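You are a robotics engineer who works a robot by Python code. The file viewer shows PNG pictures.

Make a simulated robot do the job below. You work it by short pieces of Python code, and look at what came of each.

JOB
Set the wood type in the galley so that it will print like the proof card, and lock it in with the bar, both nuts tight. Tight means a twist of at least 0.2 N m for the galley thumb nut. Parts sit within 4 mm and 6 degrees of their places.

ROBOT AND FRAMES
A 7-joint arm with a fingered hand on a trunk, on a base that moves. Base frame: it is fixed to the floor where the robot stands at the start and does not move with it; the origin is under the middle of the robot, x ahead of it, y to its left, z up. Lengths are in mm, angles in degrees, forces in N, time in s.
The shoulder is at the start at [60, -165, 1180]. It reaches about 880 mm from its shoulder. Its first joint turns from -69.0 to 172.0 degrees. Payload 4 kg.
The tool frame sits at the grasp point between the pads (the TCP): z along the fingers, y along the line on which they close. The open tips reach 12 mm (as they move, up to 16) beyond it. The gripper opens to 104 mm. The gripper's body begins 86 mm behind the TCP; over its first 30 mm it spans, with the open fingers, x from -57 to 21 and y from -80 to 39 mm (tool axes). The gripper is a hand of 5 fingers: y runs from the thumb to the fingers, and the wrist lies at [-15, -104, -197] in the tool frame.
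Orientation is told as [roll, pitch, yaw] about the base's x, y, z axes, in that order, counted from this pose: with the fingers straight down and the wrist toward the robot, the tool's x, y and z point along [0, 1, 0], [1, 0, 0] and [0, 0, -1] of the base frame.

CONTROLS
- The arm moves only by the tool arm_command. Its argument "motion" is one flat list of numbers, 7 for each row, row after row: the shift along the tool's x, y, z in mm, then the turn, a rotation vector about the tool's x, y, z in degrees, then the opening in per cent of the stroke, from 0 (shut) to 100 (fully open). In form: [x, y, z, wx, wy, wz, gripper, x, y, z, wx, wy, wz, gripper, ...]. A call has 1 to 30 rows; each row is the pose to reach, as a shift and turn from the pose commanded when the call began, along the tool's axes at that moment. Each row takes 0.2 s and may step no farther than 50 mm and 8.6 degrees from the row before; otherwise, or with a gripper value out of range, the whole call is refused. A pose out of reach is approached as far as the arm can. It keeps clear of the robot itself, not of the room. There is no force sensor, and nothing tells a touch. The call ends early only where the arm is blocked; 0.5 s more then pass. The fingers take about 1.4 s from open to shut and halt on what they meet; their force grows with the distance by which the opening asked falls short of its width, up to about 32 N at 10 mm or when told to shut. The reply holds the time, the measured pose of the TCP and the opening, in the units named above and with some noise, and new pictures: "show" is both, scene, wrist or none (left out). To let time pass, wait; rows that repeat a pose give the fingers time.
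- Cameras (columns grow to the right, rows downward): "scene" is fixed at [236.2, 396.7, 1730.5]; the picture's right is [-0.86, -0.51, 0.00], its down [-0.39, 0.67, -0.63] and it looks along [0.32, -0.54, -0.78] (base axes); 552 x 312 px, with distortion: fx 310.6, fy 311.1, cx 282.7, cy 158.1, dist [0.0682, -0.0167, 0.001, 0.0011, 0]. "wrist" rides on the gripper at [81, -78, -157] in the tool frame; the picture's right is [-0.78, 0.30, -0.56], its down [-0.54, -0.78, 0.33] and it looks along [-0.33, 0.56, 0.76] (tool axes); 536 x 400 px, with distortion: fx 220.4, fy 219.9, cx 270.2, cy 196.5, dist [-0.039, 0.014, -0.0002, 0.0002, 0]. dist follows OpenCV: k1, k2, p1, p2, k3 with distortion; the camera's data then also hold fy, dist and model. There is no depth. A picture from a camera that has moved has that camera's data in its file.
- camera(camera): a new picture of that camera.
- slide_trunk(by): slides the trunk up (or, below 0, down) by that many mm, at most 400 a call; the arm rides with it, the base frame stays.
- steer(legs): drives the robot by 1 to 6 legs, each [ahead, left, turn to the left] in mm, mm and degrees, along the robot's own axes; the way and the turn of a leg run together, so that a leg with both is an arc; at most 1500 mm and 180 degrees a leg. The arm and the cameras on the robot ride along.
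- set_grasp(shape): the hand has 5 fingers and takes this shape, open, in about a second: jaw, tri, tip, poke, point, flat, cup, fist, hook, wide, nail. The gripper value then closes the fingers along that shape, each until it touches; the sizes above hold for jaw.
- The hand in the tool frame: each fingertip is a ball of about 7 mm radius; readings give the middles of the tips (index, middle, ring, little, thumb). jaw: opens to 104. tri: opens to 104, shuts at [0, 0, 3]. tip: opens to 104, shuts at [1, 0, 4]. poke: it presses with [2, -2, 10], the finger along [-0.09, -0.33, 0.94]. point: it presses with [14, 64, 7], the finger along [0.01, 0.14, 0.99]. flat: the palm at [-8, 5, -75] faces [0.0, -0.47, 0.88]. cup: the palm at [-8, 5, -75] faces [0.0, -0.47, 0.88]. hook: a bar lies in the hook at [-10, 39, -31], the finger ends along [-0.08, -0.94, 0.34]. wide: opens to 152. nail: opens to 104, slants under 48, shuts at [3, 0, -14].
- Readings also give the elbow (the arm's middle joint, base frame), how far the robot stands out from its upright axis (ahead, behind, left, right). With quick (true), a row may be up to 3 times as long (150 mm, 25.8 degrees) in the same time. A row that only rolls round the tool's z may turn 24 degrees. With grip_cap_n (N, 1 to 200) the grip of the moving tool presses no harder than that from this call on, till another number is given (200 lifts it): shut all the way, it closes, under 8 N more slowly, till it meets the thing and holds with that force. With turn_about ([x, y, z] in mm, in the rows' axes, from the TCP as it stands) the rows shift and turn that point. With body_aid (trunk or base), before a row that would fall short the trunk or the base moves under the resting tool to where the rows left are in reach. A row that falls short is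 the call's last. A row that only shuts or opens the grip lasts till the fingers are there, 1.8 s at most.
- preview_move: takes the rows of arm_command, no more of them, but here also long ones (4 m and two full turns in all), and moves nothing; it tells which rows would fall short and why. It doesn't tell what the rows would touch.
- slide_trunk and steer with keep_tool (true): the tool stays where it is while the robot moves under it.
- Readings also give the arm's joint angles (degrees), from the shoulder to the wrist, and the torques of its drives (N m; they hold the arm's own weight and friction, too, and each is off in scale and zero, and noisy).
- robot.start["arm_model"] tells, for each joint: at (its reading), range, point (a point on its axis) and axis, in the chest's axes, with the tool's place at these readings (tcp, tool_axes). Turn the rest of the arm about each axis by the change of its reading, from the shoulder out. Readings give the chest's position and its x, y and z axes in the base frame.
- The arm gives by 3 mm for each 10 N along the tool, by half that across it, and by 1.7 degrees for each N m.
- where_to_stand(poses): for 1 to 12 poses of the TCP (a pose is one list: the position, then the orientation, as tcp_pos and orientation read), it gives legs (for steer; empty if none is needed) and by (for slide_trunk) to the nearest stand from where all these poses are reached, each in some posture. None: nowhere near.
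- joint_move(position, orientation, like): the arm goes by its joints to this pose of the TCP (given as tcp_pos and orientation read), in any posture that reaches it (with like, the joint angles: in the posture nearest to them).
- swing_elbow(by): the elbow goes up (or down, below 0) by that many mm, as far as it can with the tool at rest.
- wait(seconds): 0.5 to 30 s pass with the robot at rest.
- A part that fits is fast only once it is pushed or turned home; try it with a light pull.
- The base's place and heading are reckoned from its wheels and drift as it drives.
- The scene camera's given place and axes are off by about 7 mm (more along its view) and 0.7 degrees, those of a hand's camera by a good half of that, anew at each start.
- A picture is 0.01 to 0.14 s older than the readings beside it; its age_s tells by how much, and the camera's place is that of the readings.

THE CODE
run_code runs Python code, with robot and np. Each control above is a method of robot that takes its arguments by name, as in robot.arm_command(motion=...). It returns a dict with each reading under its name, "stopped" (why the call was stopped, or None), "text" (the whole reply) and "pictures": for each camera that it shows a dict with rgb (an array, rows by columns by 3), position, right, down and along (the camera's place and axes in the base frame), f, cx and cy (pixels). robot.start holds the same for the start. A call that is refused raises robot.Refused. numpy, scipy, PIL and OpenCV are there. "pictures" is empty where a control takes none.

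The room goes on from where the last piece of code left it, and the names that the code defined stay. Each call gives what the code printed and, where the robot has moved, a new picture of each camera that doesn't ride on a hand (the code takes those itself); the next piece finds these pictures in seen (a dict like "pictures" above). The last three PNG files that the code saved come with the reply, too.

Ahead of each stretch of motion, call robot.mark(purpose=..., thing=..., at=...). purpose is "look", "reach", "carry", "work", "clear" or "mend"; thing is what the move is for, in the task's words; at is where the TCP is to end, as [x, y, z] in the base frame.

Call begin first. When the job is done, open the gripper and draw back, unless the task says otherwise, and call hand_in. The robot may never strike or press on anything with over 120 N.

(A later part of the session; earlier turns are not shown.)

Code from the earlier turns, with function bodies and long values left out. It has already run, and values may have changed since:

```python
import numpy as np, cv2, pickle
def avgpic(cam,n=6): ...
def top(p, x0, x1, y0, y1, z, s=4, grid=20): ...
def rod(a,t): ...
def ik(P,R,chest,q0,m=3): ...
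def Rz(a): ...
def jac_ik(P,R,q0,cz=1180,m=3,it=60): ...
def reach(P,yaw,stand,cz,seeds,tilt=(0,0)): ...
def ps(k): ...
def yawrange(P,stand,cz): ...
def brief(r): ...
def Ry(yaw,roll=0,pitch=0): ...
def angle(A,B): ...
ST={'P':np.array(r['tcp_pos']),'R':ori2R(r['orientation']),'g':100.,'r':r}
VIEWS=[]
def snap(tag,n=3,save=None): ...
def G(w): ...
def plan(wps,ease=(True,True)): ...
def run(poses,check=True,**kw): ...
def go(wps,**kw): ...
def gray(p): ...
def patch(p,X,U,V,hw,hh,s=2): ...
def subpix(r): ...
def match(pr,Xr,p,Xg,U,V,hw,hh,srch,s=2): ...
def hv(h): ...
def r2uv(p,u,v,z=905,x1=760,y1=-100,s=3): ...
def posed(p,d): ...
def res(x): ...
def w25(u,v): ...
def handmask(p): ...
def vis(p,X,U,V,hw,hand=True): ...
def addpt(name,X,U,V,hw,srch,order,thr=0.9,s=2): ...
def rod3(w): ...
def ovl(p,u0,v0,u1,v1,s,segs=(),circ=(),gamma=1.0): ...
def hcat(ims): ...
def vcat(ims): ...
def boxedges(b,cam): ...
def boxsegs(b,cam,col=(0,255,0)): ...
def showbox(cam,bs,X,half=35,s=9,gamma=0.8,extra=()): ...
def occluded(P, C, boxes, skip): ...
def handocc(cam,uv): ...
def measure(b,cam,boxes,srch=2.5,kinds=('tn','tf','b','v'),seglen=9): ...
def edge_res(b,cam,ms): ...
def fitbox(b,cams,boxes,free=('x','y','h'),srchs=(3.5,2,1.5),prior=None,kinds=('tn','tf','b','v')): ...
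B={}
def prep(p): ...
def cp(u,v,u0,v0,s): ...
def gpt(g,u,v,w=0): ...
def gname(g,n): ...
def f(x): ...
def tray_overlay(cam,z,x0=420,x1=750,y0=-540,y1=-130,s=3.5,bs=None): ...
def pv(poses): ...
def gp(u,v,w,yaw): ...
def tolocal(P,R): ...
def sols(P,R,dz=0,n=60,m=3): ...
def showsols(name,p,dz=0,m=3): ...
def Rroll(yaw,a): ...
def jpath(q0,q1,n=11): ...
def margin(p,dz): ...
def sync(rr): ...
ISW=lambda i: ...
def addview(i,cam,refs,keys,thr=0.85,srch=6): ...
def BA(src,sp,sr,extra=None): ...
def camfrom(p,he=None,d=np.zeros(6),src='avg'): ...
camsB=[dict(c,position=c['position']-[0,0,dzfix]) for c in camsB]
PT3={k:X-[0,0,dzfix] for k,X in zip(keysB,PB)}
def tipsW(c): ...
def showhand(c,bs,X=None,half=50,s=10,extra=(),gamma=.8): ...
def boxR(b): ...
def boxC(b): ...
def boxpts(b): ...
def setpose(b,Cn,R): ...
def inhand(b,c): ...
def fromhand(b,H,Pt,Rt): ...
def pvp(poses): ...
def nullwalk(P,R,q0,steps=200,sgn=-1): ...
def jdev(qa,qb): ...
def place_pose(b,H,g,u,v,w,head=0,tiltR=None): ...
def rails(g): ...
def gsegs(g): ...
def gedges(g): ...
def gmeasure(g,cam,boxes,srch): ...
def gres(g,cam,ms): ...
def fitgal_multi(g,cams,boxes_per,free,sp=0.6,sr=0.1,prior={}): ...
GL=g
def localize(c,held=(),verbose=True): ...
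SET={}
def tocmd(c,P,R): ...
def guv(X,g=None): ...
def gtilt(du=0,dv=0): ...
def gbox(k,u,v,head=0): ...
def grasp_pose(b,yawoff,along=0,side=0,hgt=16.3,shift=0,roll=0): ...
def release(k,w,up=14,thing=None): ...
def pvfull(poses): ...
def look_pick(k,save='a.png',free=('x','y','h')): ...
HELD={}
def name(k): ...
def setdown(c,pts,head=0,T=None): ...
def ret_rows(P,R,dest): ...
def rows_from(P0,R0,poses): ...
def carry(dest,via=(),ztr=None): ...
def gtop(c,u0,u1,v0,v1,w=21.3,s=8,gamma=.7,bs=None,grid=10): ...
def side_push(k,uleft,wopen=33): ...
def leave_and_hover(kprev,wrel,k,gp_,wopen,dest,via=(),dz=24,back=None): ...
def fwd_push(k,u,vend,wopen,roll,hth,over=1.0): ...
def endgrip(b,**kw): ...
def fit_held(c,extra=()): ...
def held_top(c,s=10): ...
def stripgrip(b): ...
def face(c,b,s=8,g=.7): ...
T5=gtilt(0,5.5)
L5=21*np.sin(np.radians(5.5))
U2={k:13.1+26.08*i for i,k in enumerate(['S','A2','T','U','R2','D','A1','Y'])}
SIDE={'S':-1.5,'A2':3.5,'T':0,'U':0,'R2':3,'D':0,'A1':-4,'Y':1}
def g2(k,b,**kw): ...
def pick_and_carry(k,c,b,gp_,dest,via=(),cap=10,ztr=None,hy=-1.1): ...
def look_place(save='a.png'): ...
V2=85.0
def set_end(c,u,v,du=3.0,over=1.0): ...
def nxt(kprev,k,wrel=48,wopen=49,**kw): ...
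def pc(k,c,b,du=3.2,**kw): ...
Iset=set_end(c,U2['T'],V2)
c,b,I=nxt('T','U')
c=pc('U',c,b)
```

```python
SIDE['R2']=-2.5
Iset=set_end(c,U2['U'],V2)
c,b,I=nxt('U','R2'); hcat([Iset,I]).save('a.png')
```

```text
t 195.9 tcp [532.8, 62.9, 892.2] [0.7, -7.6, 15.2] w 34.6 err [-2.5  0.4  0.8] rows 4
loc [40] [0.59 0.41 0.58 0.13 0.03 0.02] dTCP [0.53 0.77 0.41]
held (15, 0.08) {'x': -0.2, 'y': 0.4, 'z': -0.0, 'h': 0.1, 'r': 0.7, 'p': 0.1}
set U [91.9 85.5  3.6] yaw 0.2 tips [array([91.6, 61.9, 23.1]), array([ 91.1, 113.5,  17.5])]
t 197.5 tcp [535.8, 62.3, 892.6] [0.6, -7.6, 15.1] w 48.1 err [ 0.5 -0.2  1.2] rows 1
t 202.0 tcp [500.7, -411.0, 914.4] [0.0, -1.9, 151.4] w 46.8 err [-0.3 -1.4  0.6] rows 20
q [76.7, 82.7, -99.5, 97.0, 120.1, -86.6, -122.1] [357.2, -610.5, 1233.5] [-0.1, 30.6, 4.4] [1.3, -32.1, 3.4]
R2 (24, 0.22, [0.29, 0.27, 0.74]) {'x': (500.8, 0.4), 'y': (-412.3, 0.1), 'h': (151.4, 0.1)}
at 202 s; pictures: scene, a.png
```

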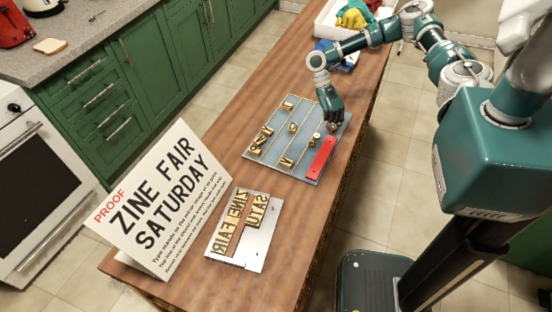

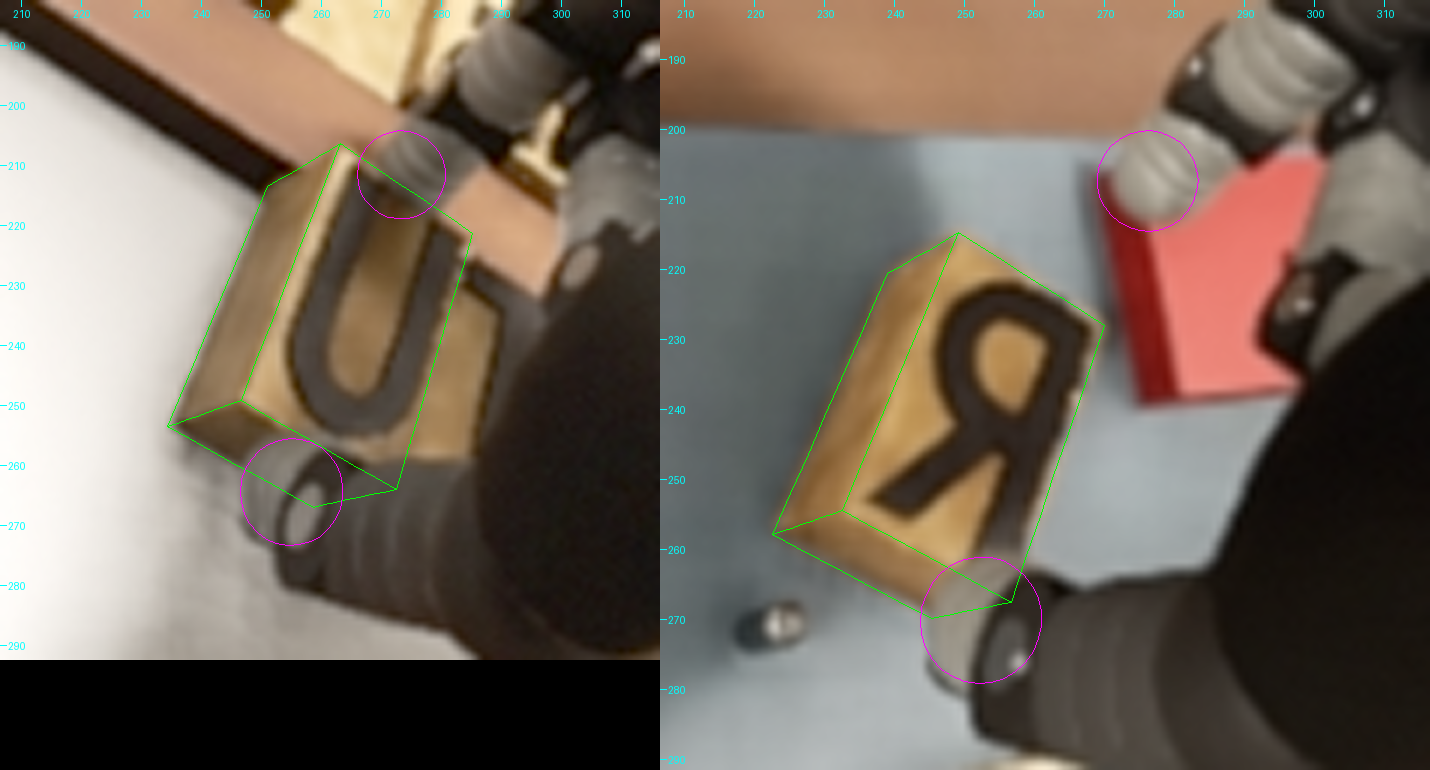

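```python
SIDE['R2']=-1
c=pc('R2',c,b)
```

```text
t 204.3 tcp [501.3, -409.8, 888.2] [0.2, -2.0, 151.3] w 36.6 err [ 0.3 -0.  -0.7] rows 4
tips [-0.3, 25.1, 3.8] [-0.1, -27.6, 3.3]
t 209.1 tcp [523.9, 91.2, 918.0] [-0.1, -7.5, 14.7] w 36.2 err [-0.2 -0.2  0.5] rows 21
q [66.1, 14.0, -89.2, 100.1, 21.7, -91.8, 92.9]
held (18, 0.1) {'x': -0.5, 'y': 0.9, 'z': 0.2, 'h': 0.9, 'r': -1.9, 'p': -0.0}
loc [46] [ 0.27  0.45  0.64 -0.14  0.1   0.11] dTCP [0.13 0.33 0.57]
held (14, 0.06) {'x': -0.2, 'y': 0.3, 'z': -0.0, 'h': -0.4, 'r': 0.1, 'p': -0.0}
H [ 1.1 -0.3  9.3] at [120.6  87.7  39.7]
  strip (8, 0.03, [0.28, 0.99]) [105.   52.8]
at 209 s; pictures: scene, a.png
```

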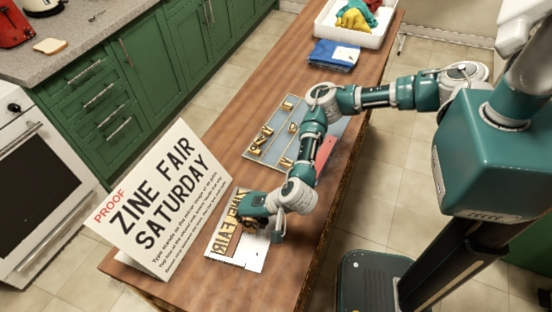

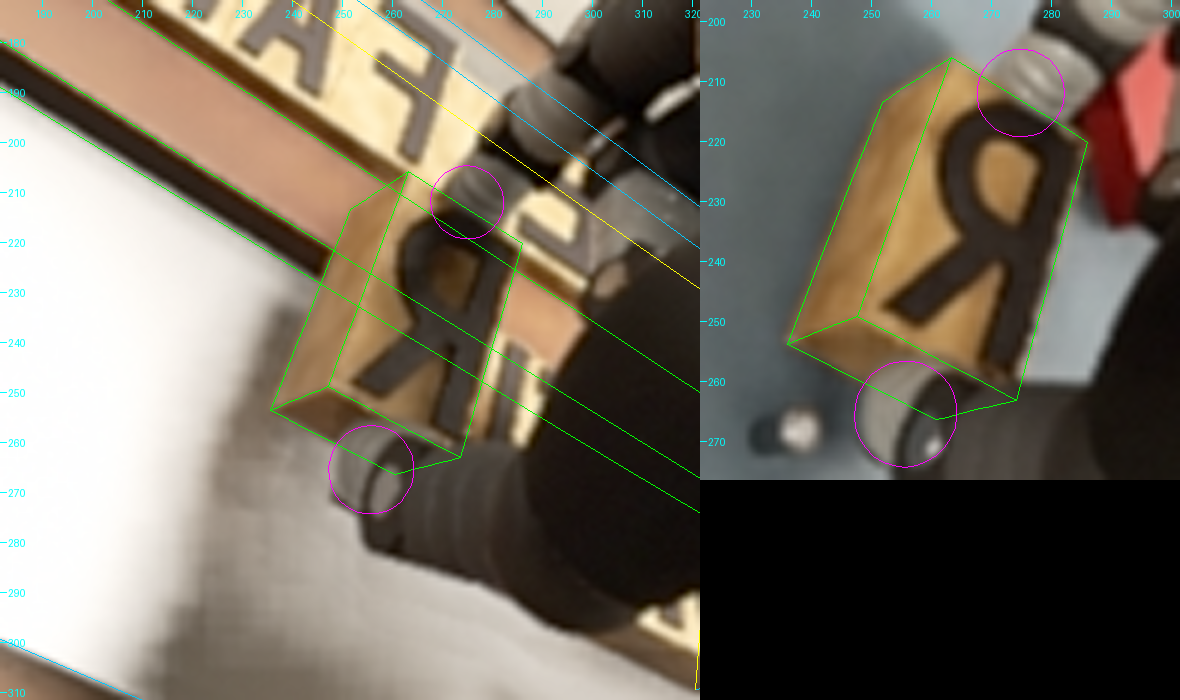

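```python
def fix_held(c,**d):
    bb=fromhand(HELD['b'],HELD['H'],c['Pt'],c['Rt'])
    for k,v in d.items(): bb[k]+=v
    HELD['H']=inhand(bb,c)
fix_held(c,r=1.4)
Iset=set_end(c,U2['R2'],V2)
c,b,I=nxt('R2','D'); hcat([Iset,I]).save('a.png')
```

```text
t 210.2 tcp [527.0, 88.2, 891.1] [0.5, -7.2, 14.3] w 36.1 err [-0.7  0.3  0.4] rows 4
loc [39] [ 0.14  0.48  1.13  0.13 -0.04  0.05] dTCP [0.28 0.91 1.09]
held (17, 0.04) {'x': -0.3, 'y': 0.2, 'z': -0.0, 'h': 0.3, 'r': -0.0, 'p': 0.1}
set R2 [117.3  84.7   2.9] yaw 0.3 tips [array([115.4,  62.4,  21.9]), array([116. , 113.2,  15.9])]
t 211.8 tcp [527.4, 87.9, 891.4] [0.5, -7.4, 14.3] w 47.1 err [-0.3 -0.   0.7] rows 1
t 215.2 tcp [624.3, -333.6, 913.6] [0.0, -2.3, 106.6] w 48.4 err [-0.7 -0.2 -0.2] rows 15
q [74.8, 72.9, -94.1, 82.1, 129.9, -65.8, -91.0] [400.8, -573.5, 1216.1] [0.0, 30.5, 3.7] [0.8, -31.9, 3.8]
D (20, 0.1, [0.14, 0.24, 0.55]) {'x': (625.1, 0.2), 'y': (-334.1, 0.2), 'h': (106.9, 0.5)}
at 215 s; pictures: scene, a.png
```

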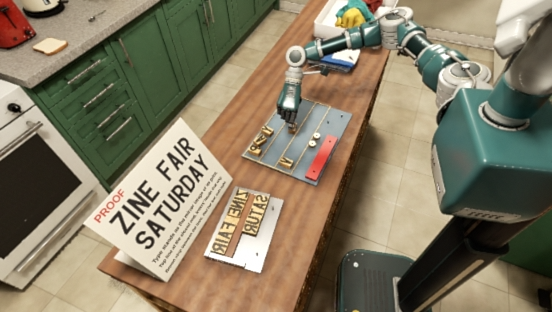

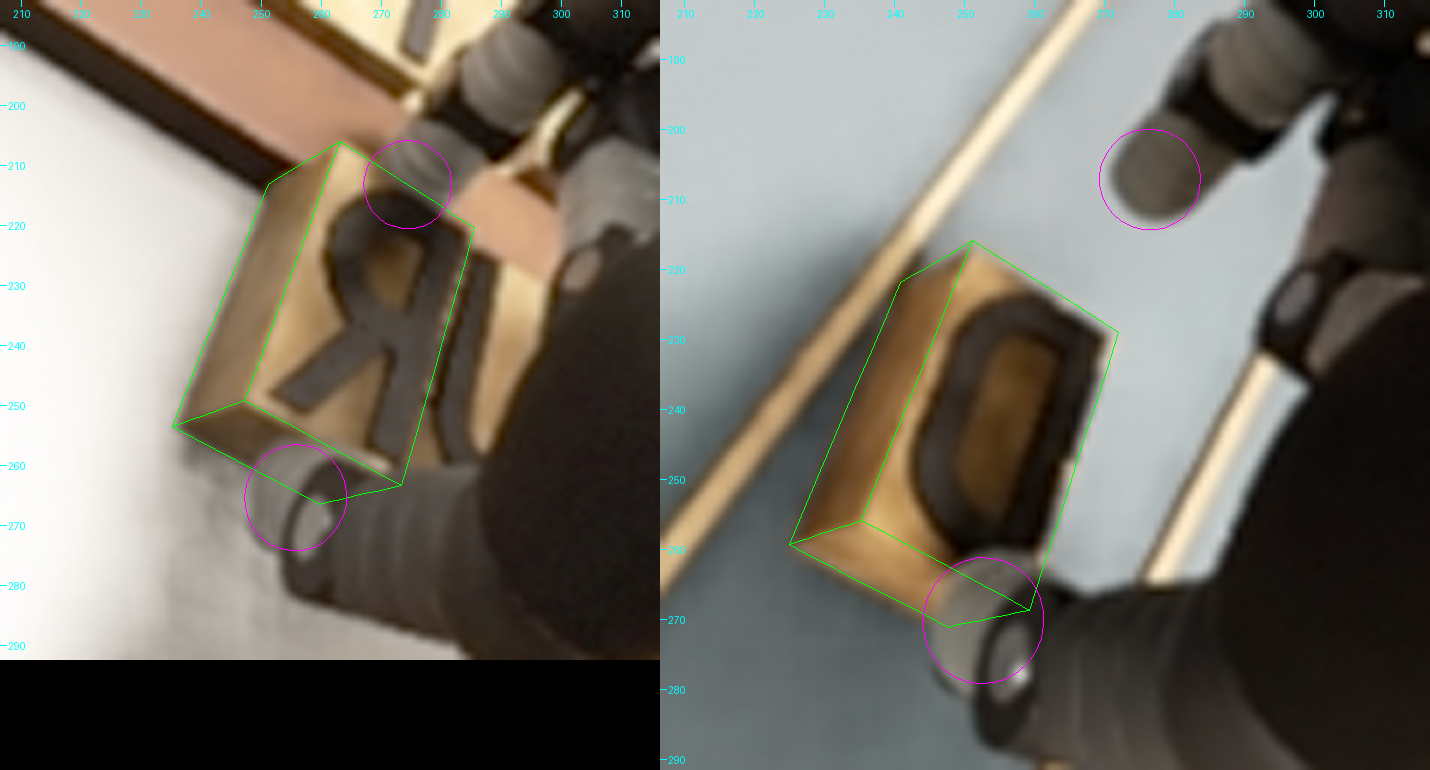

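```python
SIDE['D']=0.5
c=pc('D',c,b)
```

```text
t 217.5 tcp [626.4, -334.3, 890.1] [-0.1, -1.8, 106.6] w 37.4 err [ 0.9 -0.9  0.4] rows 4
tips [0.6, 24.9, 3.4] [0.5, -27.3, 2.9]
t 221.2 tcp [516.3, 117.1, 919.1] [0.1, -7.2, 14.6] w 37.2 err [-0.8 -0.9  1.6] rows 15
q [67.5, 9.3, -90.5, 95.4, 23.2, -91.4, 94.3]
held (13, 0.06) {'x': -0.2, 'y': 0.5, 'z': 0.0, 'h': 0.6, 'r': -0.2, 'p': 0.0}
loc [43] [ 1.42  1.56 -0.1  -0.23  0.04  0.04] dTCP [1.36 1.08 0.03]
held (11, 0.02) {'x': -0.1, 'y': 0.1, 'z': -0.1, 'h': -1.2, 'r': -0.1, 'p': -0.0}
H [-0.  -0.6  9.5] at [147.6  88.6  39.2]
  strip (7, 0.01, [0.16, 0.38]) [105.   52.8]
at 221 s; pictures: scene, a.png
```

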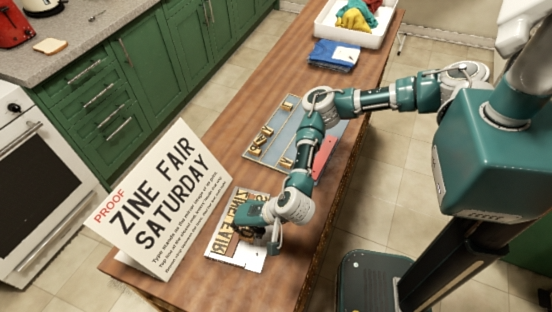

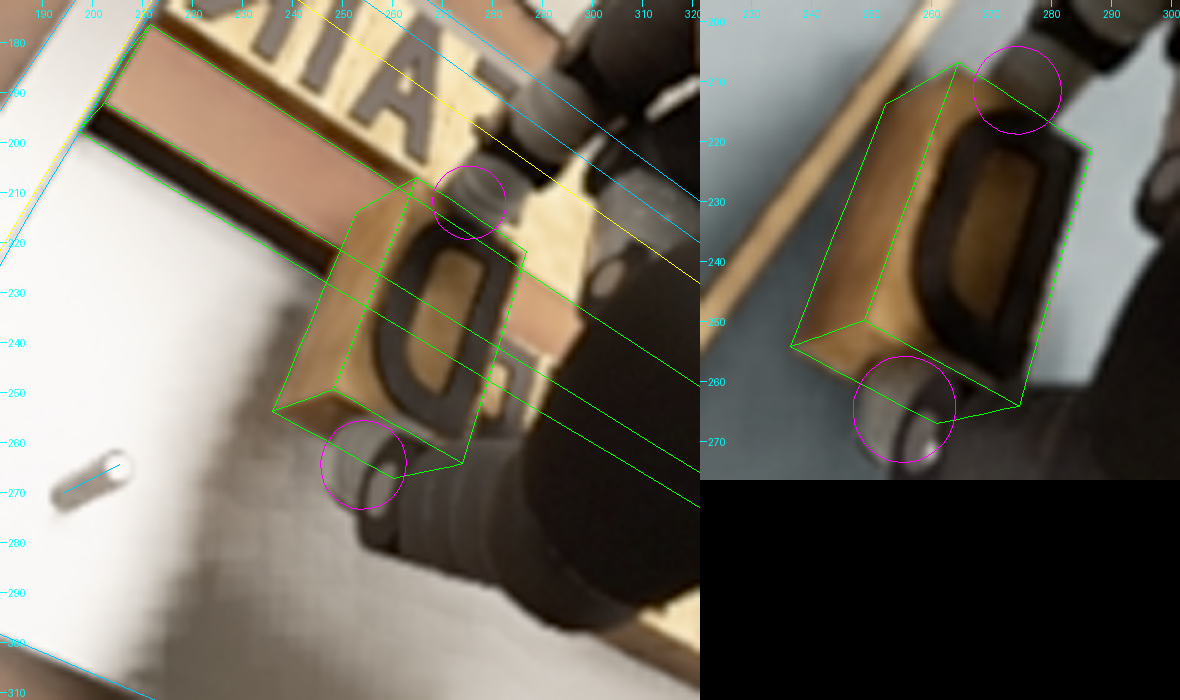

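```python
SIDE['A1']=-6.5
Iset=set_end(c,U2['D'],V2)
c,b,I=nxt('D','A1',wopen=47,hgt=17); hcat([Iset,I]).save('a.png')
for k in ('P','Y'):
    t=dict(B[k]); print(k,fitbox(t,[c],[b],srchs=(2,1.5),prior={'x':1,'y':1,'h':2}),{a:round(t[a]-B[k][a],1) for a in 'xyh'})
```

```text
t 222.3 tcp [519.8, 114.3, 891.8] [0.3, -8.0, 15.5] w 37.2 err [-1.9  0.4  0.6] rows 4
loc [36] [ 0.13  1.31  0.57 -0.04 -0.05  0.17] dTCP [0.4  1.56 0.7 ]
held (15, 0.05) {'x': -0.5, 'y': 0.5, 'z': -0.1, 'h': -0.3, 'r': -0.2, 'p': 0.0}
set D [144.2  85.1   2.9] yaw 0.0 tips [array([143.4,  61.1,  22.7]), array([144.8, 113.5,  15.9])]
t 223.9 tcp [521.9, 113.4, 892.1] [0.4, -7.9, 15.4] w 47.7 err [ 0.2 -0.5  0.9] rows 1
t 226.8 tcp [703.1, -218.5, 915.3] [0.3, -1.9, 73.8] w 47.6 err [ 1.5 -1.   1. ] rows 12
q [75.0, 61.1, -91.7, 81.7, 112.4, -42.9, -45.4] [446.4, -522.0, 1201.2] [-0.3, 30.7, 3.9] [2.1, -32.1, 3.7]
A1 (23, 0.1, [0.12, 0.23, 0.48]) {'x': (696.2, 1.3), 'y': (-216.5, -0.1), 'h': (74.1, 0.3)}
P (24, 0.07, [0.12, 0.11, 0.55]) {'x': 1.4, 'y': -0.1, 'h': 0.5}
Y (20, 0.08, [0.13, 0.15, 0.64]) {'x': 1.4, 'y': -0.2, 'h': -0.1}
at 227 s; pictures: scene, a.png
```

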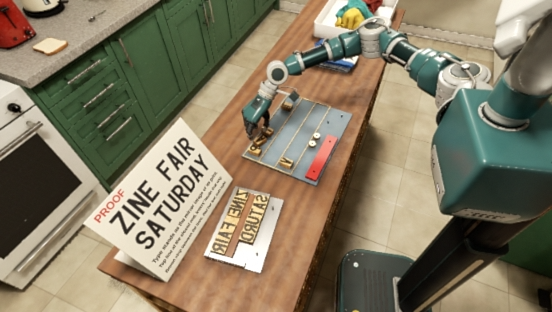

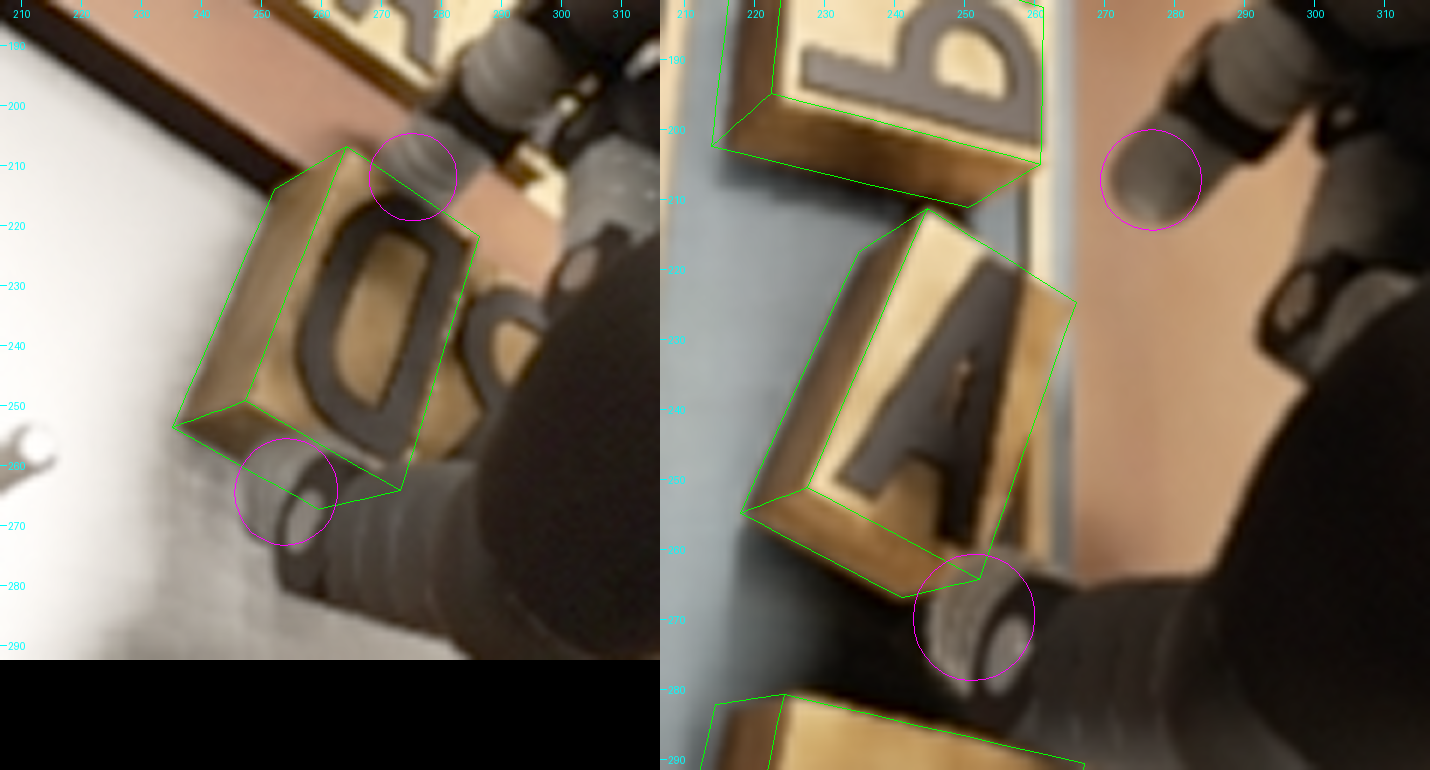

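```python
SIDE['A1']=-6
c=pc('A1',c,b,du=3,hgt=16.8)
```

```text
t 229.1 tcp [701.8, -217.5, 890.8] [-0.1, -2.4, 74.2] w 37.1 err [ 0.7 -0.7  1. ] rows 4
tips [-0.9, 25.6, 3.9] [-0.3, -27.9, 3.1]
t 232.1 tcp [511.7, 138.3, 918.5] [0.0, -7.4, 14.9] w 36.7 err [-0.4  1.5  0.7] rows 12
q [70.0, 5.8, -93.3, 91.8, 25.5, -90.0, 96.4]
held (17, 0.06) {'x': 0.5, 'y': 0.6, 'z': -0.0, 'h': -0.4, 'r': -0.3, 'p': 0.1}
loc [43] [ 0.18  1.36 -0.34 -0.1   0.07  0.08] dTCP [ 0.08  1.26 -0.38]
held (18, 0.05) {'x': -0.1, 'y': -0.1, 'z': -0.0, 'h': -0.3, 'r': -1.3, 'p': 0.1}
H [ 5.9 -0.5  9.8] at [174.2  87.7  39.3]
  strip (4, 0.01, [0.23, 0.41]) [104.8  52.8]
at 232 s; pictures: scene, a.png
```

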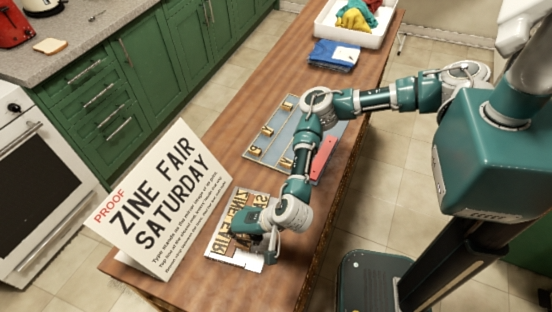

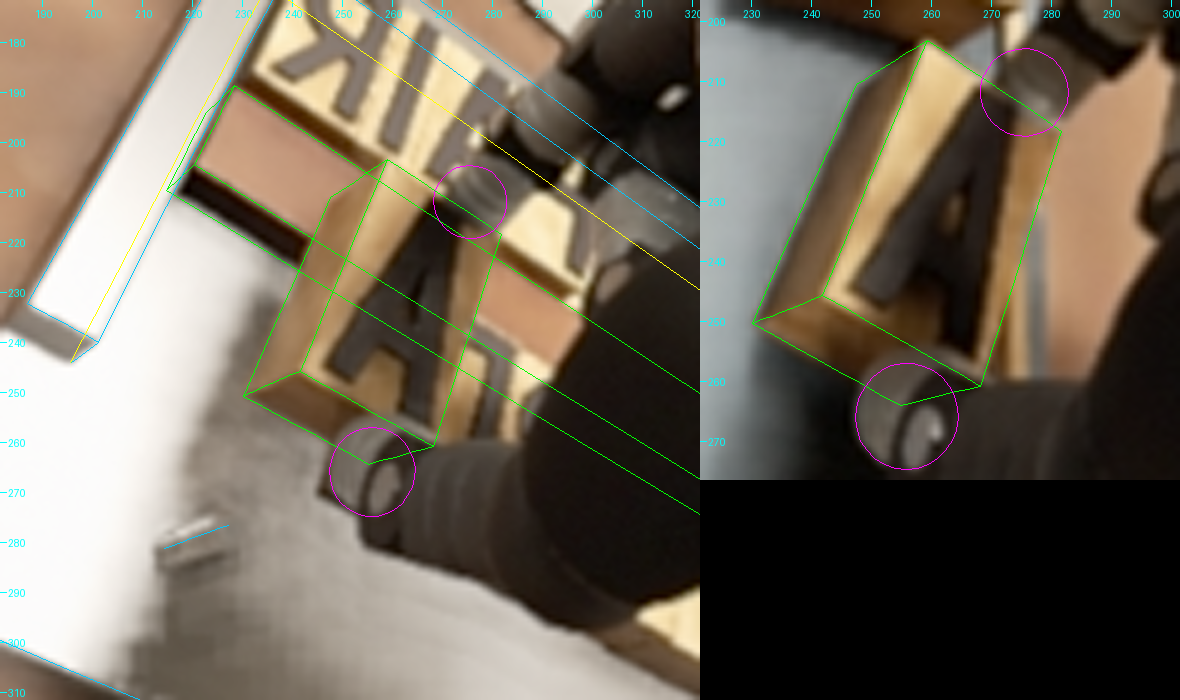

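```python
fix_held(c,r=0.8)
Iset=set_end(c,U2['A1'],V2,over=1.4)
robot.mark(purpose='clear',thing=name('A1'),at=list(ST['P']))
run([(ST['P'],ST['R'],G(48))]); HELD.clear()
V=snap('relA1'); cr=localize(camfrom(V))
hcat([gtop(cr,140,235,30,130,21.3,8,.8),gtop(cr,140,235,30,130,13.1,8,1.3)]).save('b.png')
c,b,I=nxt(None,'Y'); hcat([Iset,I]).save('a.png')
```

```text
t 233.1 tcp [514.6, 133.6, 892.3] [0.8, -7.7, 15.3] w 37.6 err [-1.6  2.2  1. ] rows 4
loc [37] [ 0.3   0.5   0.52  0.06 -0.05  0.12] dTCP [0.51 0.89 0.56]
held (20, 0.07) {'x': -0.5, 'y': 0.9, 'z': -0.3, 'h': 1.7, 'r': 0.3, 'p': 0.3}
set A1 [170.4  85.6   3.6] yaw 1.8 tips [array([163.9,  61. ,  23. ]), array([162.6, 114.3,  17.3])]
t 234.7 tcp [517.0, 132.2, 891.4] [0.8, -7.8, 15.3] w 47.5 err [0.8 0.8 0.1] rows 1
loc [36] [-0.57  0.47  0.95  0.02 -0.01  0.11] dTCP [-0.45  0.74  0.96]
t 237.8 tcp [699.8, -271.7, 914.7] [0.1, -2.0, -5.0] w 48.7 err [ 0.4 -0.6  0.9] rows 13
q [70.7, 64.8, -90.1, 104.8, 36.9, -65.2, 82.9] [432.0, -543.5, 1193.5] [0.1, 31.0, 3.4] [2.1, -31.8, 2.0]
Y (23, 0.05, [0.17, 0.11, 0.49]) {'x': (698.4, -0.1), 'y': (-272.2, -0.5), 'h': (-4.7, 0.3)}
at 238 s; pictures: scene, b.png, a.png
```

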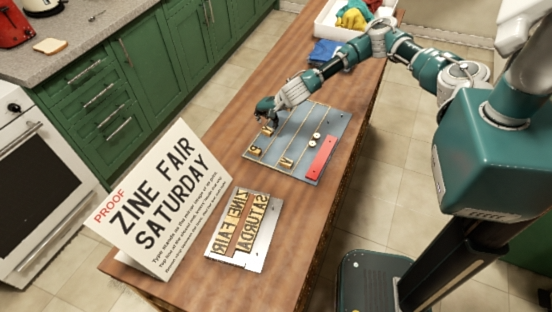

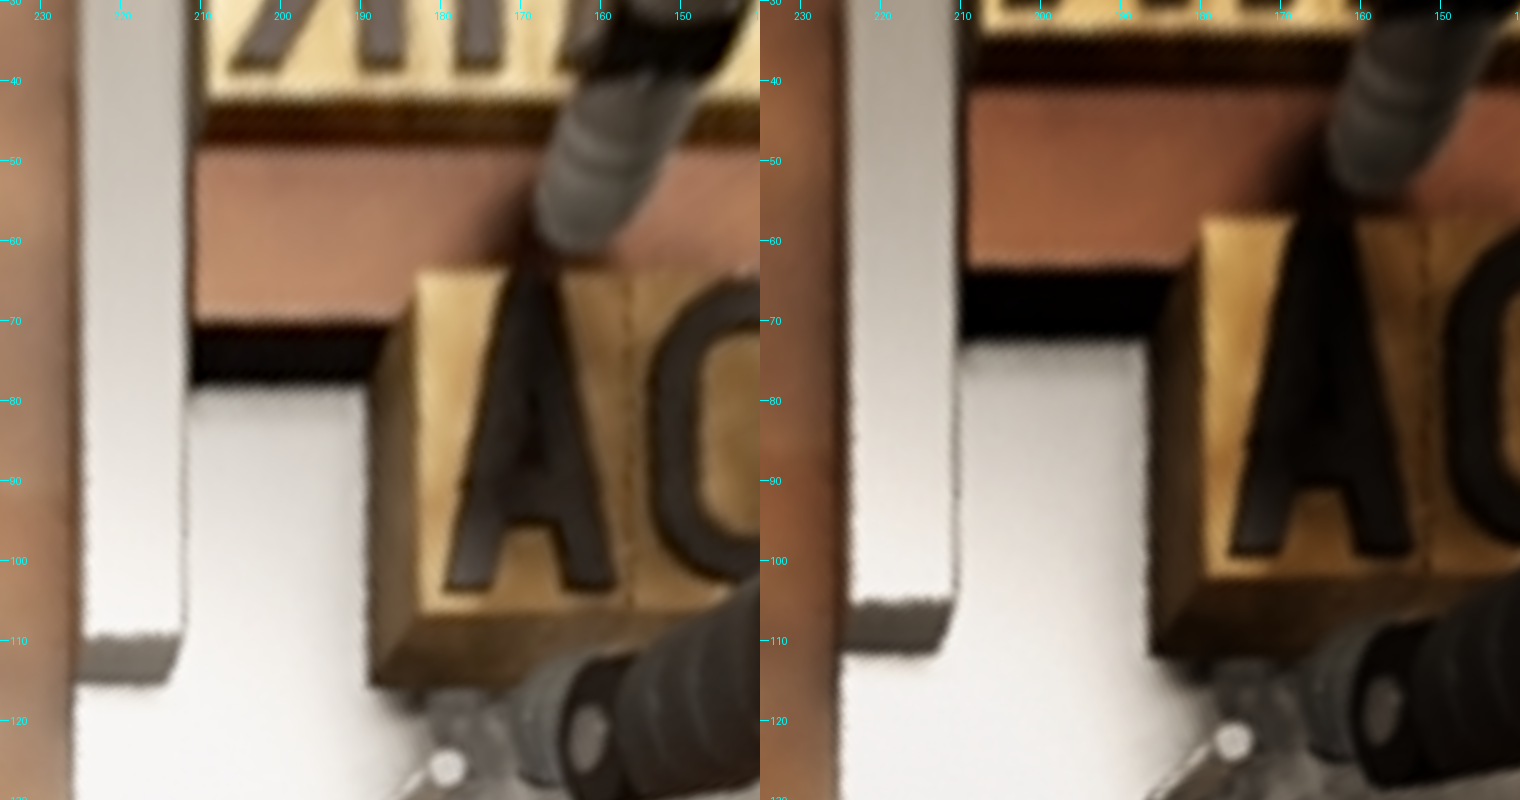

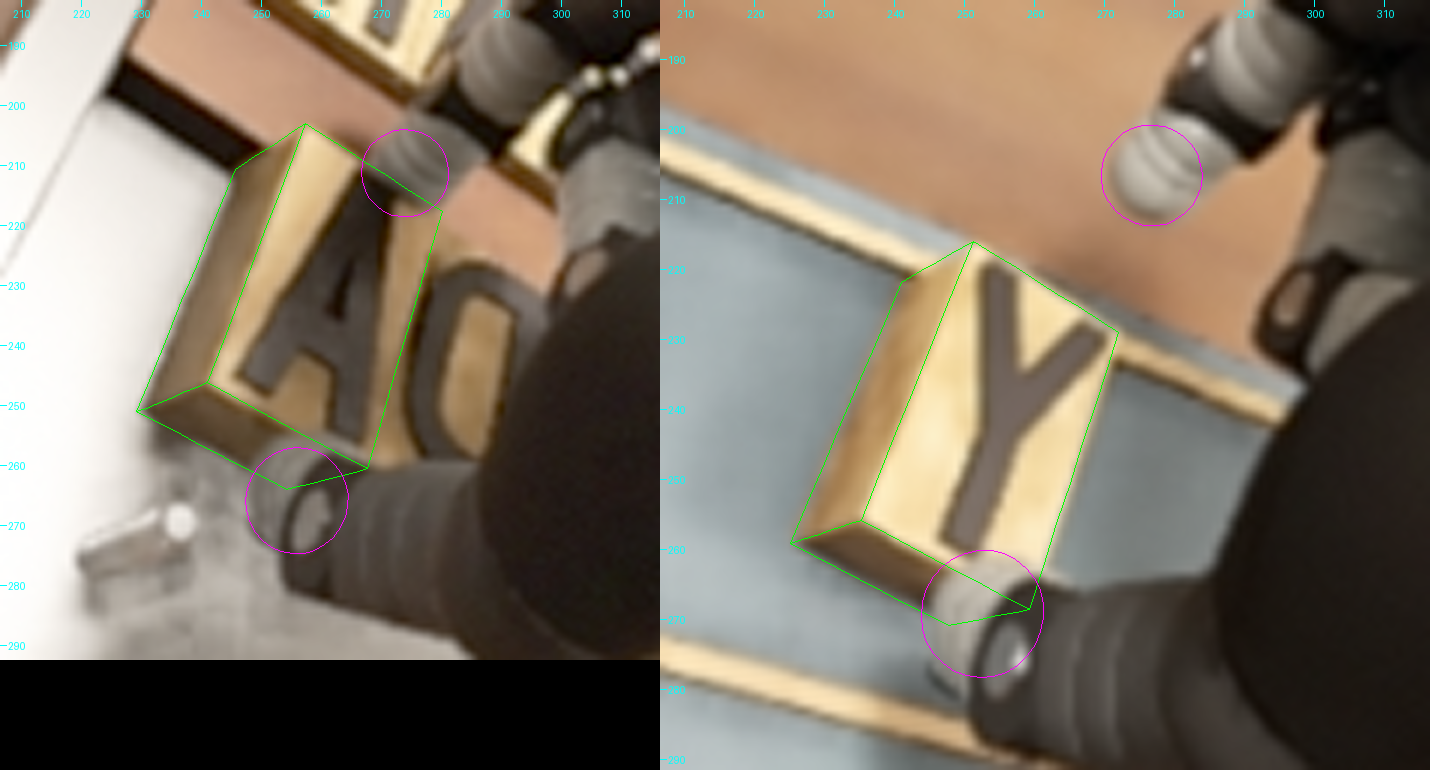

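```python
SIDE['Y']=1.5; U2['Y']=196.0
c=pc('Y',c,b,du=2.6)
```

```text
t 240.1 tcp [698.5, -272.4, 889.4] [-0.3, -2.1, -4.6] w 36.5 err [-0.9 -1.6  0.3] rows 4
tips [0.2, 24.7, 4.2] [-0.9, -27.7, 3.4]
t 243.8 tcp [503.8, 169.2, 917.1] [0.0, -7.4, 15.1] w 36.0 err [ 0.2  0.  -0.4] rows 14
q [70.9, 0.4, -93.8, 85.7, 26.6, -89.1, 96.3]
held (17, 0.08) {'x': 0.7, 'y': -0.3, 'z': -0.1, 'h': 0.4, 'r': 0.1, 'p': 0.1}
loc [37] [ 0.44  1.65  0.28 -0.15 -0.02  0.04] dTCP [0.52 1.36 0.45]
held (12, 0.05) {'x': 0.0, 'y': 0.1, 'z': -0.0, 'h': -0.2, 'r': -0.3, 'p': -0.0}
H [-1.3 -0.3  9.5] at [199.6  86.6  38.7]
  strip None [105.   53.2]
at 244 s; pictures: scene, a.png
```

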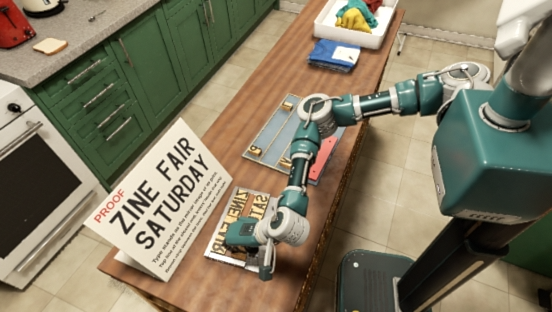

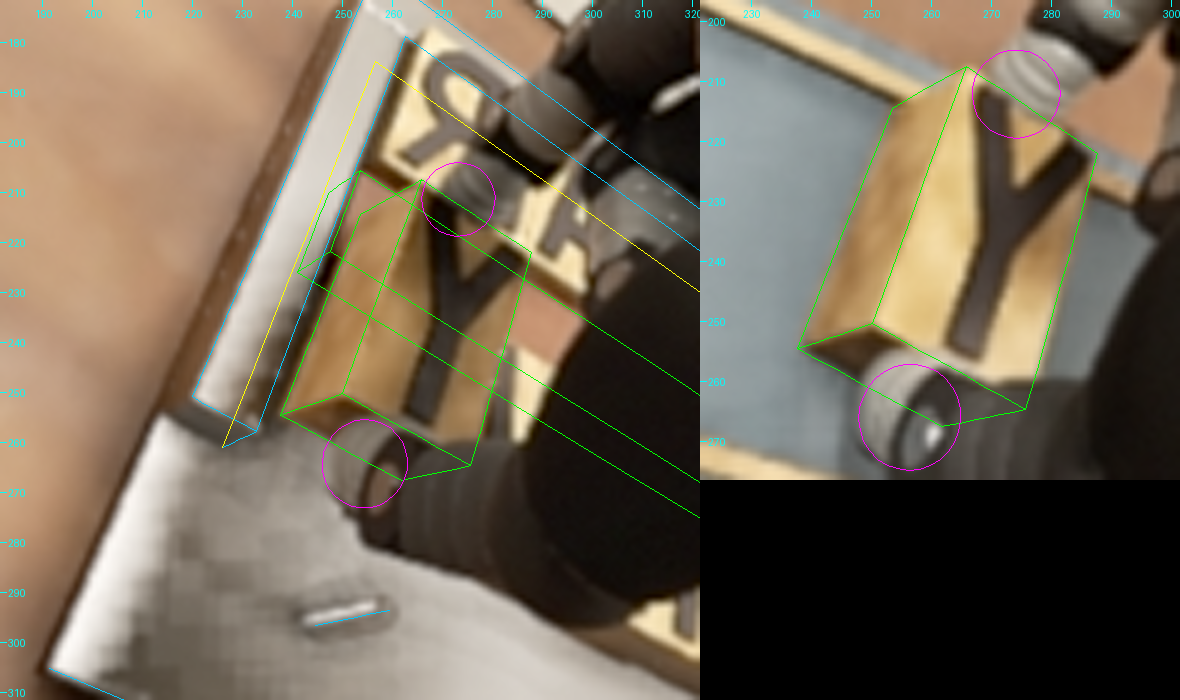

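```python
c3,b2=setdown(c,[(198.6,V2+2.2,17.5,10,2),(195.6,V2+2,17,3,0)],0,T5)
P=np.array([guv(p) for p in boxpts(b2)[:4]]); print(P.round(1))
I3=showhand(c3,[b2],extra=gsegs(GL),gamma=.6,s=7,half=50)
if P[:,0].max()<209.7:
    HELD['H']=inhand(b2,c3)
    c4,b4=setdown(c3,[(195.6,V2+2,8,6,1),(195.9,V2+1.5,L5+1.0,6,1),(196,V2-1.0,L5+.3,3,0)],0,T5)
    hcat([I3,showhand(c4,[b4],extra=gsegs(GL),gamma=.6,s=7,half=50)]).save('a.png')
else: I3.save('a.png')
```

```text
t 244.7 tcp [504.2, 165.2, 906.3] [0.4, -7.3, 14.4] w 36.0 err [ 0.9  0.4 -0.1] rows 2
loc [40] [ 0.11  1.23  0.09 -0.08  0.05  0.08] dTCP [0.07 1.2  0.07]
held (14, 0.06) {'x': -0.0, 'y': 0.5, 'z': -0.1, 'h': -0.6, 'r': -0.0, 'p': -0.0}
set Y [195.6  87.3  16.7] yaw -0.8 tips [array([197.8,  64.2,  36. ]), array([197.7, 115.6,  29.6])]
[[208.3  66.2  18.6]
 [182.3  66.5  18.5]
 [182.9 108.4  14.7]
 [208.9 108.   14.8]]
t 245.8 tcp [507.2, 166.0, 891.6] [0.5, -7.9, 14.9] w 36.0 err [ 1.   0.  -0.5] rows 4
loc [32] [-0.49  1.26  0.36 -0.11  0.01  0.1 ] dTCP [-0.43  1.19  0.43]
held (12, 0.07) {'x': 0.1, 'y': 0.3, 'z': 0.1, 'h': 1.3, 'r': 0.0, 'p': 0.0}
set Y [196.4  84.7   2.2] yaw 1.0 tips [array([198.4,  62. ,  21.7]), array([197.9, 113.4,  14.9])]
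at 246 s; pictures: scene, a.png
```

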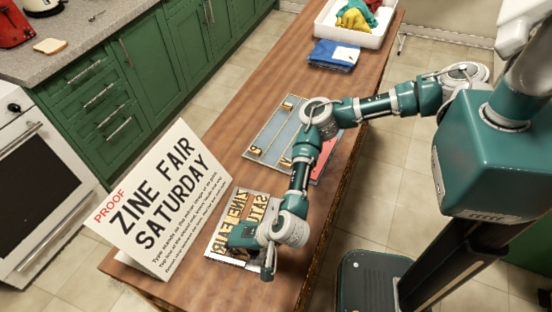

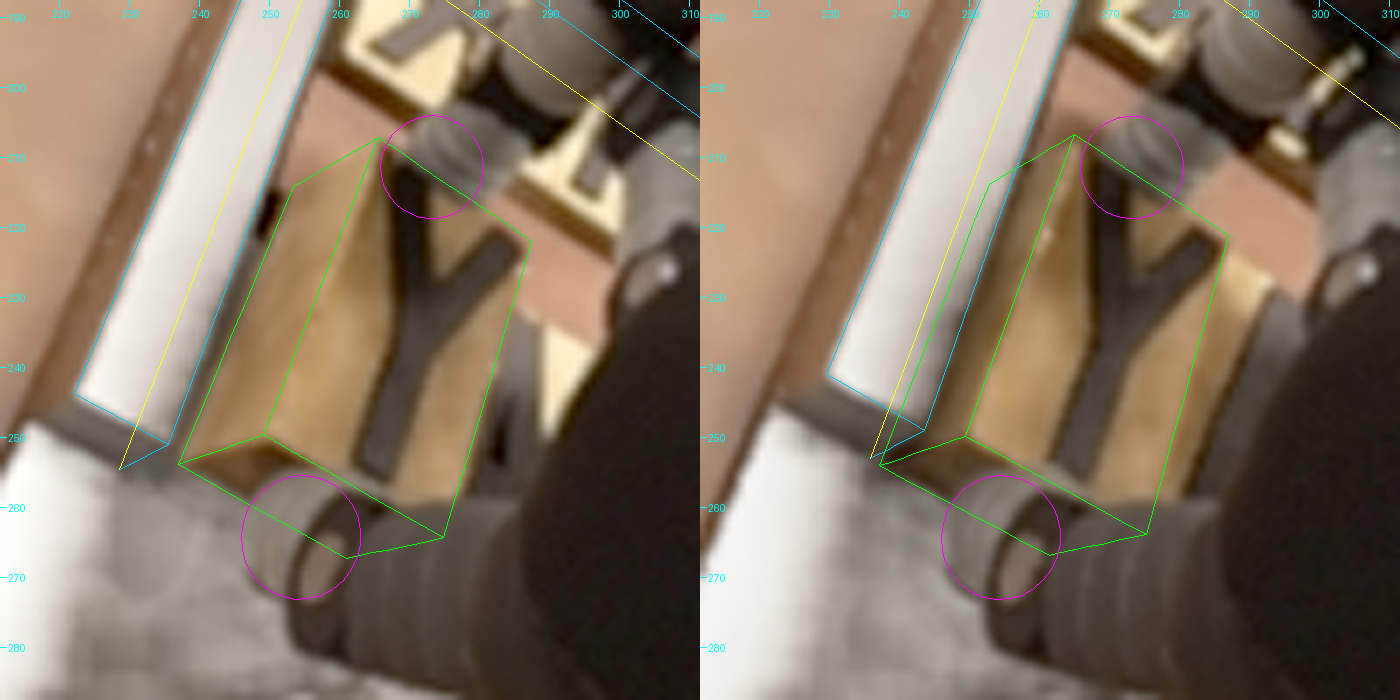

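```python
SET['Y']=gbox('Y',196.2,85.3)
robot.mark(purpose='clear',thing=name('Y'),at=list(ST['P']+[0,0,65]))
run([(ST['P'],ST['R'],G(48))]); HELD.clear()
rr=robot.slide_trunk(by=65); Pk,Rk=ST['P']+[0,0,65],ST['R']; sync(rr); print(brief(rr),Pk); ST['P'],ST['R']=Pk,Rk
V=snap('upY',n=4); c=localize(camfrom(V))
gtop(c,-20,235,-20,160,21.3,5.5,.8).save('a.png')
S=avgpic('scene',6); cs=dict(camsB[4],rgb=S['rgb']); cs.pop('lin2',None); cs.pop('g',None)
gtop(cs,-20,235,-20,160,21.3,4,1).save('b.png')
gB=grasp_pose(B['bar'],-90,hgt=7.8,roll=-1.5)
p_=plan([([gB[0][0],gB[0][1],935],gB[1],G(47),45,25),(gB[0]+[0,0,24],gB[1],G(47),20)])
print(pvp(p_+ret_rows(*gB,(gpt(GL,105,127),14.8))))
```

```text
t 247.4 tcp [506.7, 166.2, 891.8] [0.6, -7.8, 14.9] w 47.2 err [ 0.5  0.2 -0.3] rows 1
{'t': 248.8, 'tcp_pos': [506.8, 164.9, 955.9], 'orientation': [0.5, -7.8, 14.9], 'gripper_width': 47.2, 'stopped': None} [506.21188659 165.99260716 957.06231787]
loc [37] [-0.21  2.32  0.3  -0.12  0.02  0.16] dTCP [-0.12  2.35  0.36]
every row is in reach
at 249 s; pictures: scene, a.png, b.png
```

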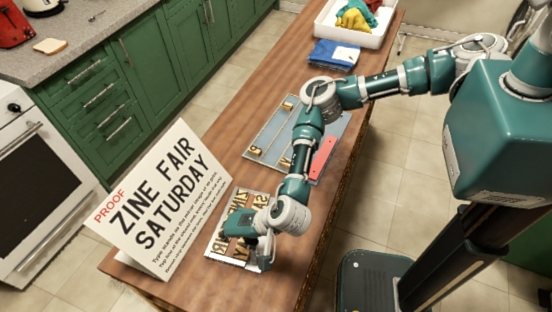

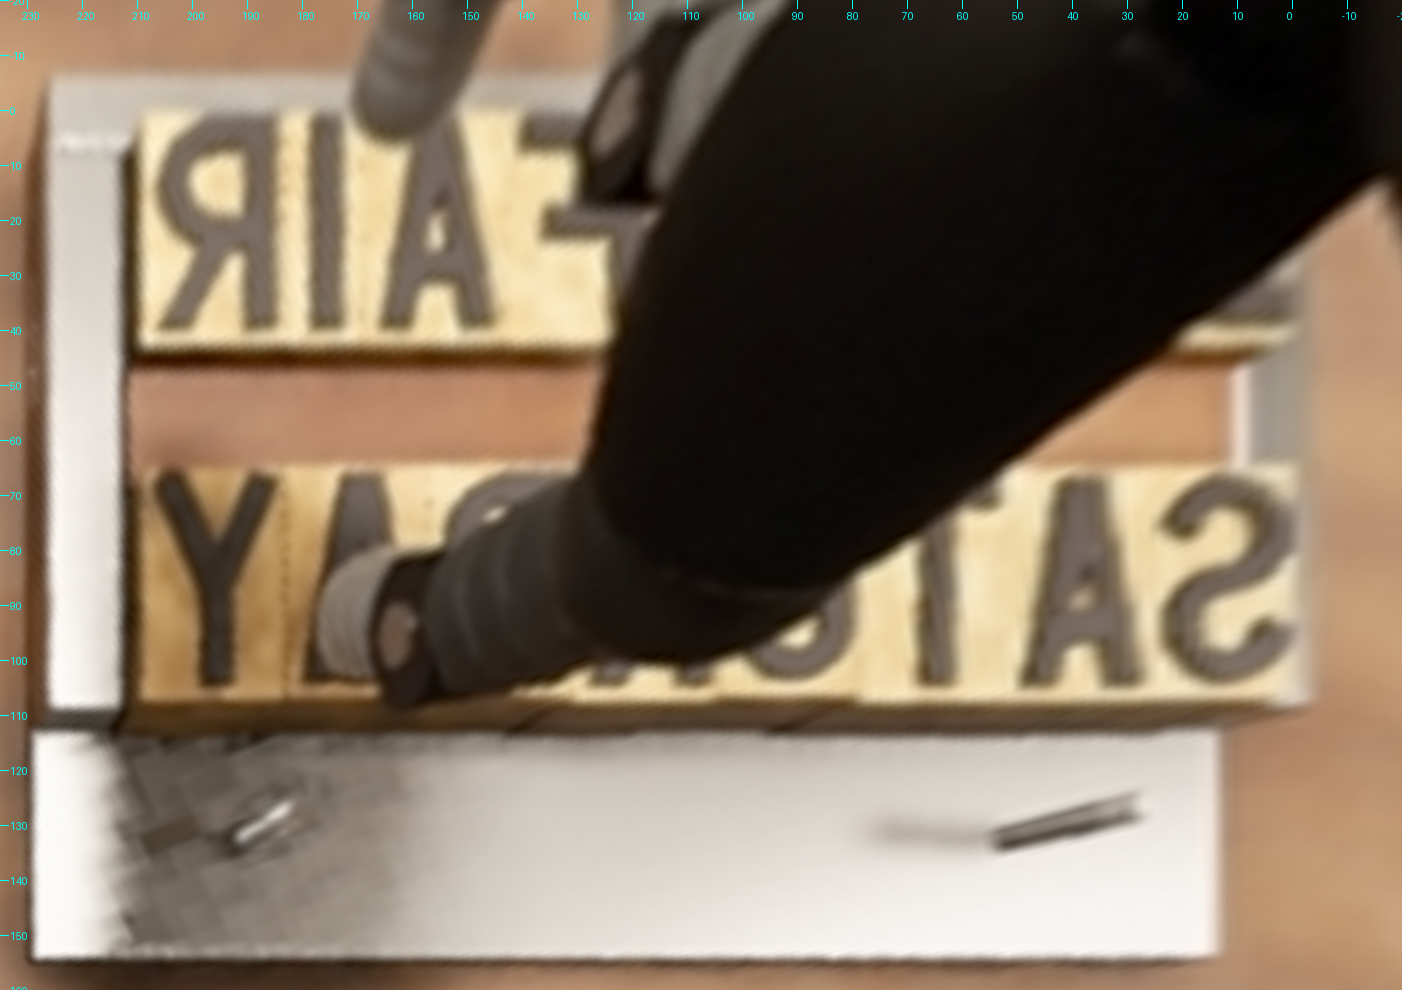

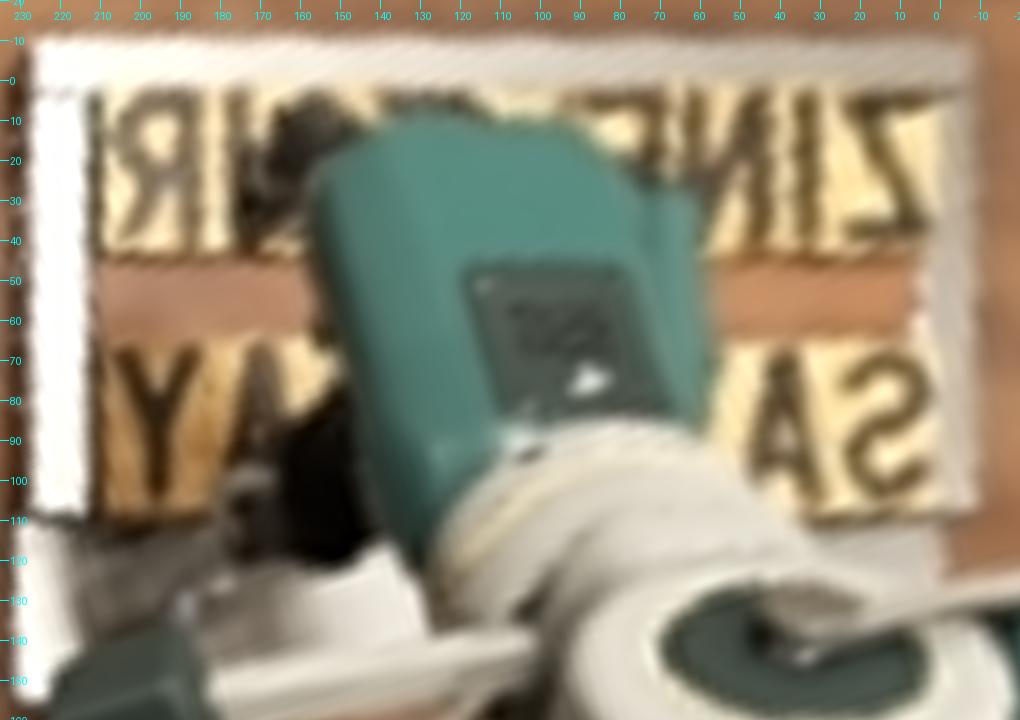

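```python
VT={v['tag']:v for v in VIEWS}
def loc_tag(t,held=()): return localize(camfrom(VT[t]),held,False)
keep=dict(SET); ims=[]
for t,u in (('pushstrip',181),('setstrip',181),('gD',181),('setD',181),('setS',29.6),('gS',29.6),('gZ',29.6)):
    SET.clear(); SET.update({k:v for k,v in keep.items() if t!='gZ'}); cc=loc_tag(t)
    ims.append(gtop(cc,u-9,u+9,118,136,24.5,12,1.6,grid=2)); VT[t]['loc']=cc
SET.clear(); SET.update(keep)
r1=hcat(ims); ims=[]
for t in ('aboveZ','hovZ','gripZ','hovsp','hovstrip','hovN','gripN'):
    cc=camfrom(VT[t]); X=PT3['h1' if t in('aboveZ','hovZ','gripZ','hovsp') else 'h2']
    ims.append(top(cc,X[0]-9,X[0]+9,X[1]-9,X[1]+9,880.3,12,2))
vcat([r1,hcat(ims)]).save('a.png'); print(PT3['h1'],PT3['h2'],np.linalg.norm(PT3['h1']-PT3['h2']),B['bar'])
```

```text
[ 463.83735247 -193.74811456  881.49122027] [ 474.96426152 -343.28341859  880.94114563] 149.94971770894952 {'x': 469.3653836077131, 'y': -268.6045502202157, 'h': 94.32656099741985, 'L': 210, 'W': 39.3, 'H': 10.5, 'z': 869.8, 'any': 1}
at 249 s; pictures: a.png
```

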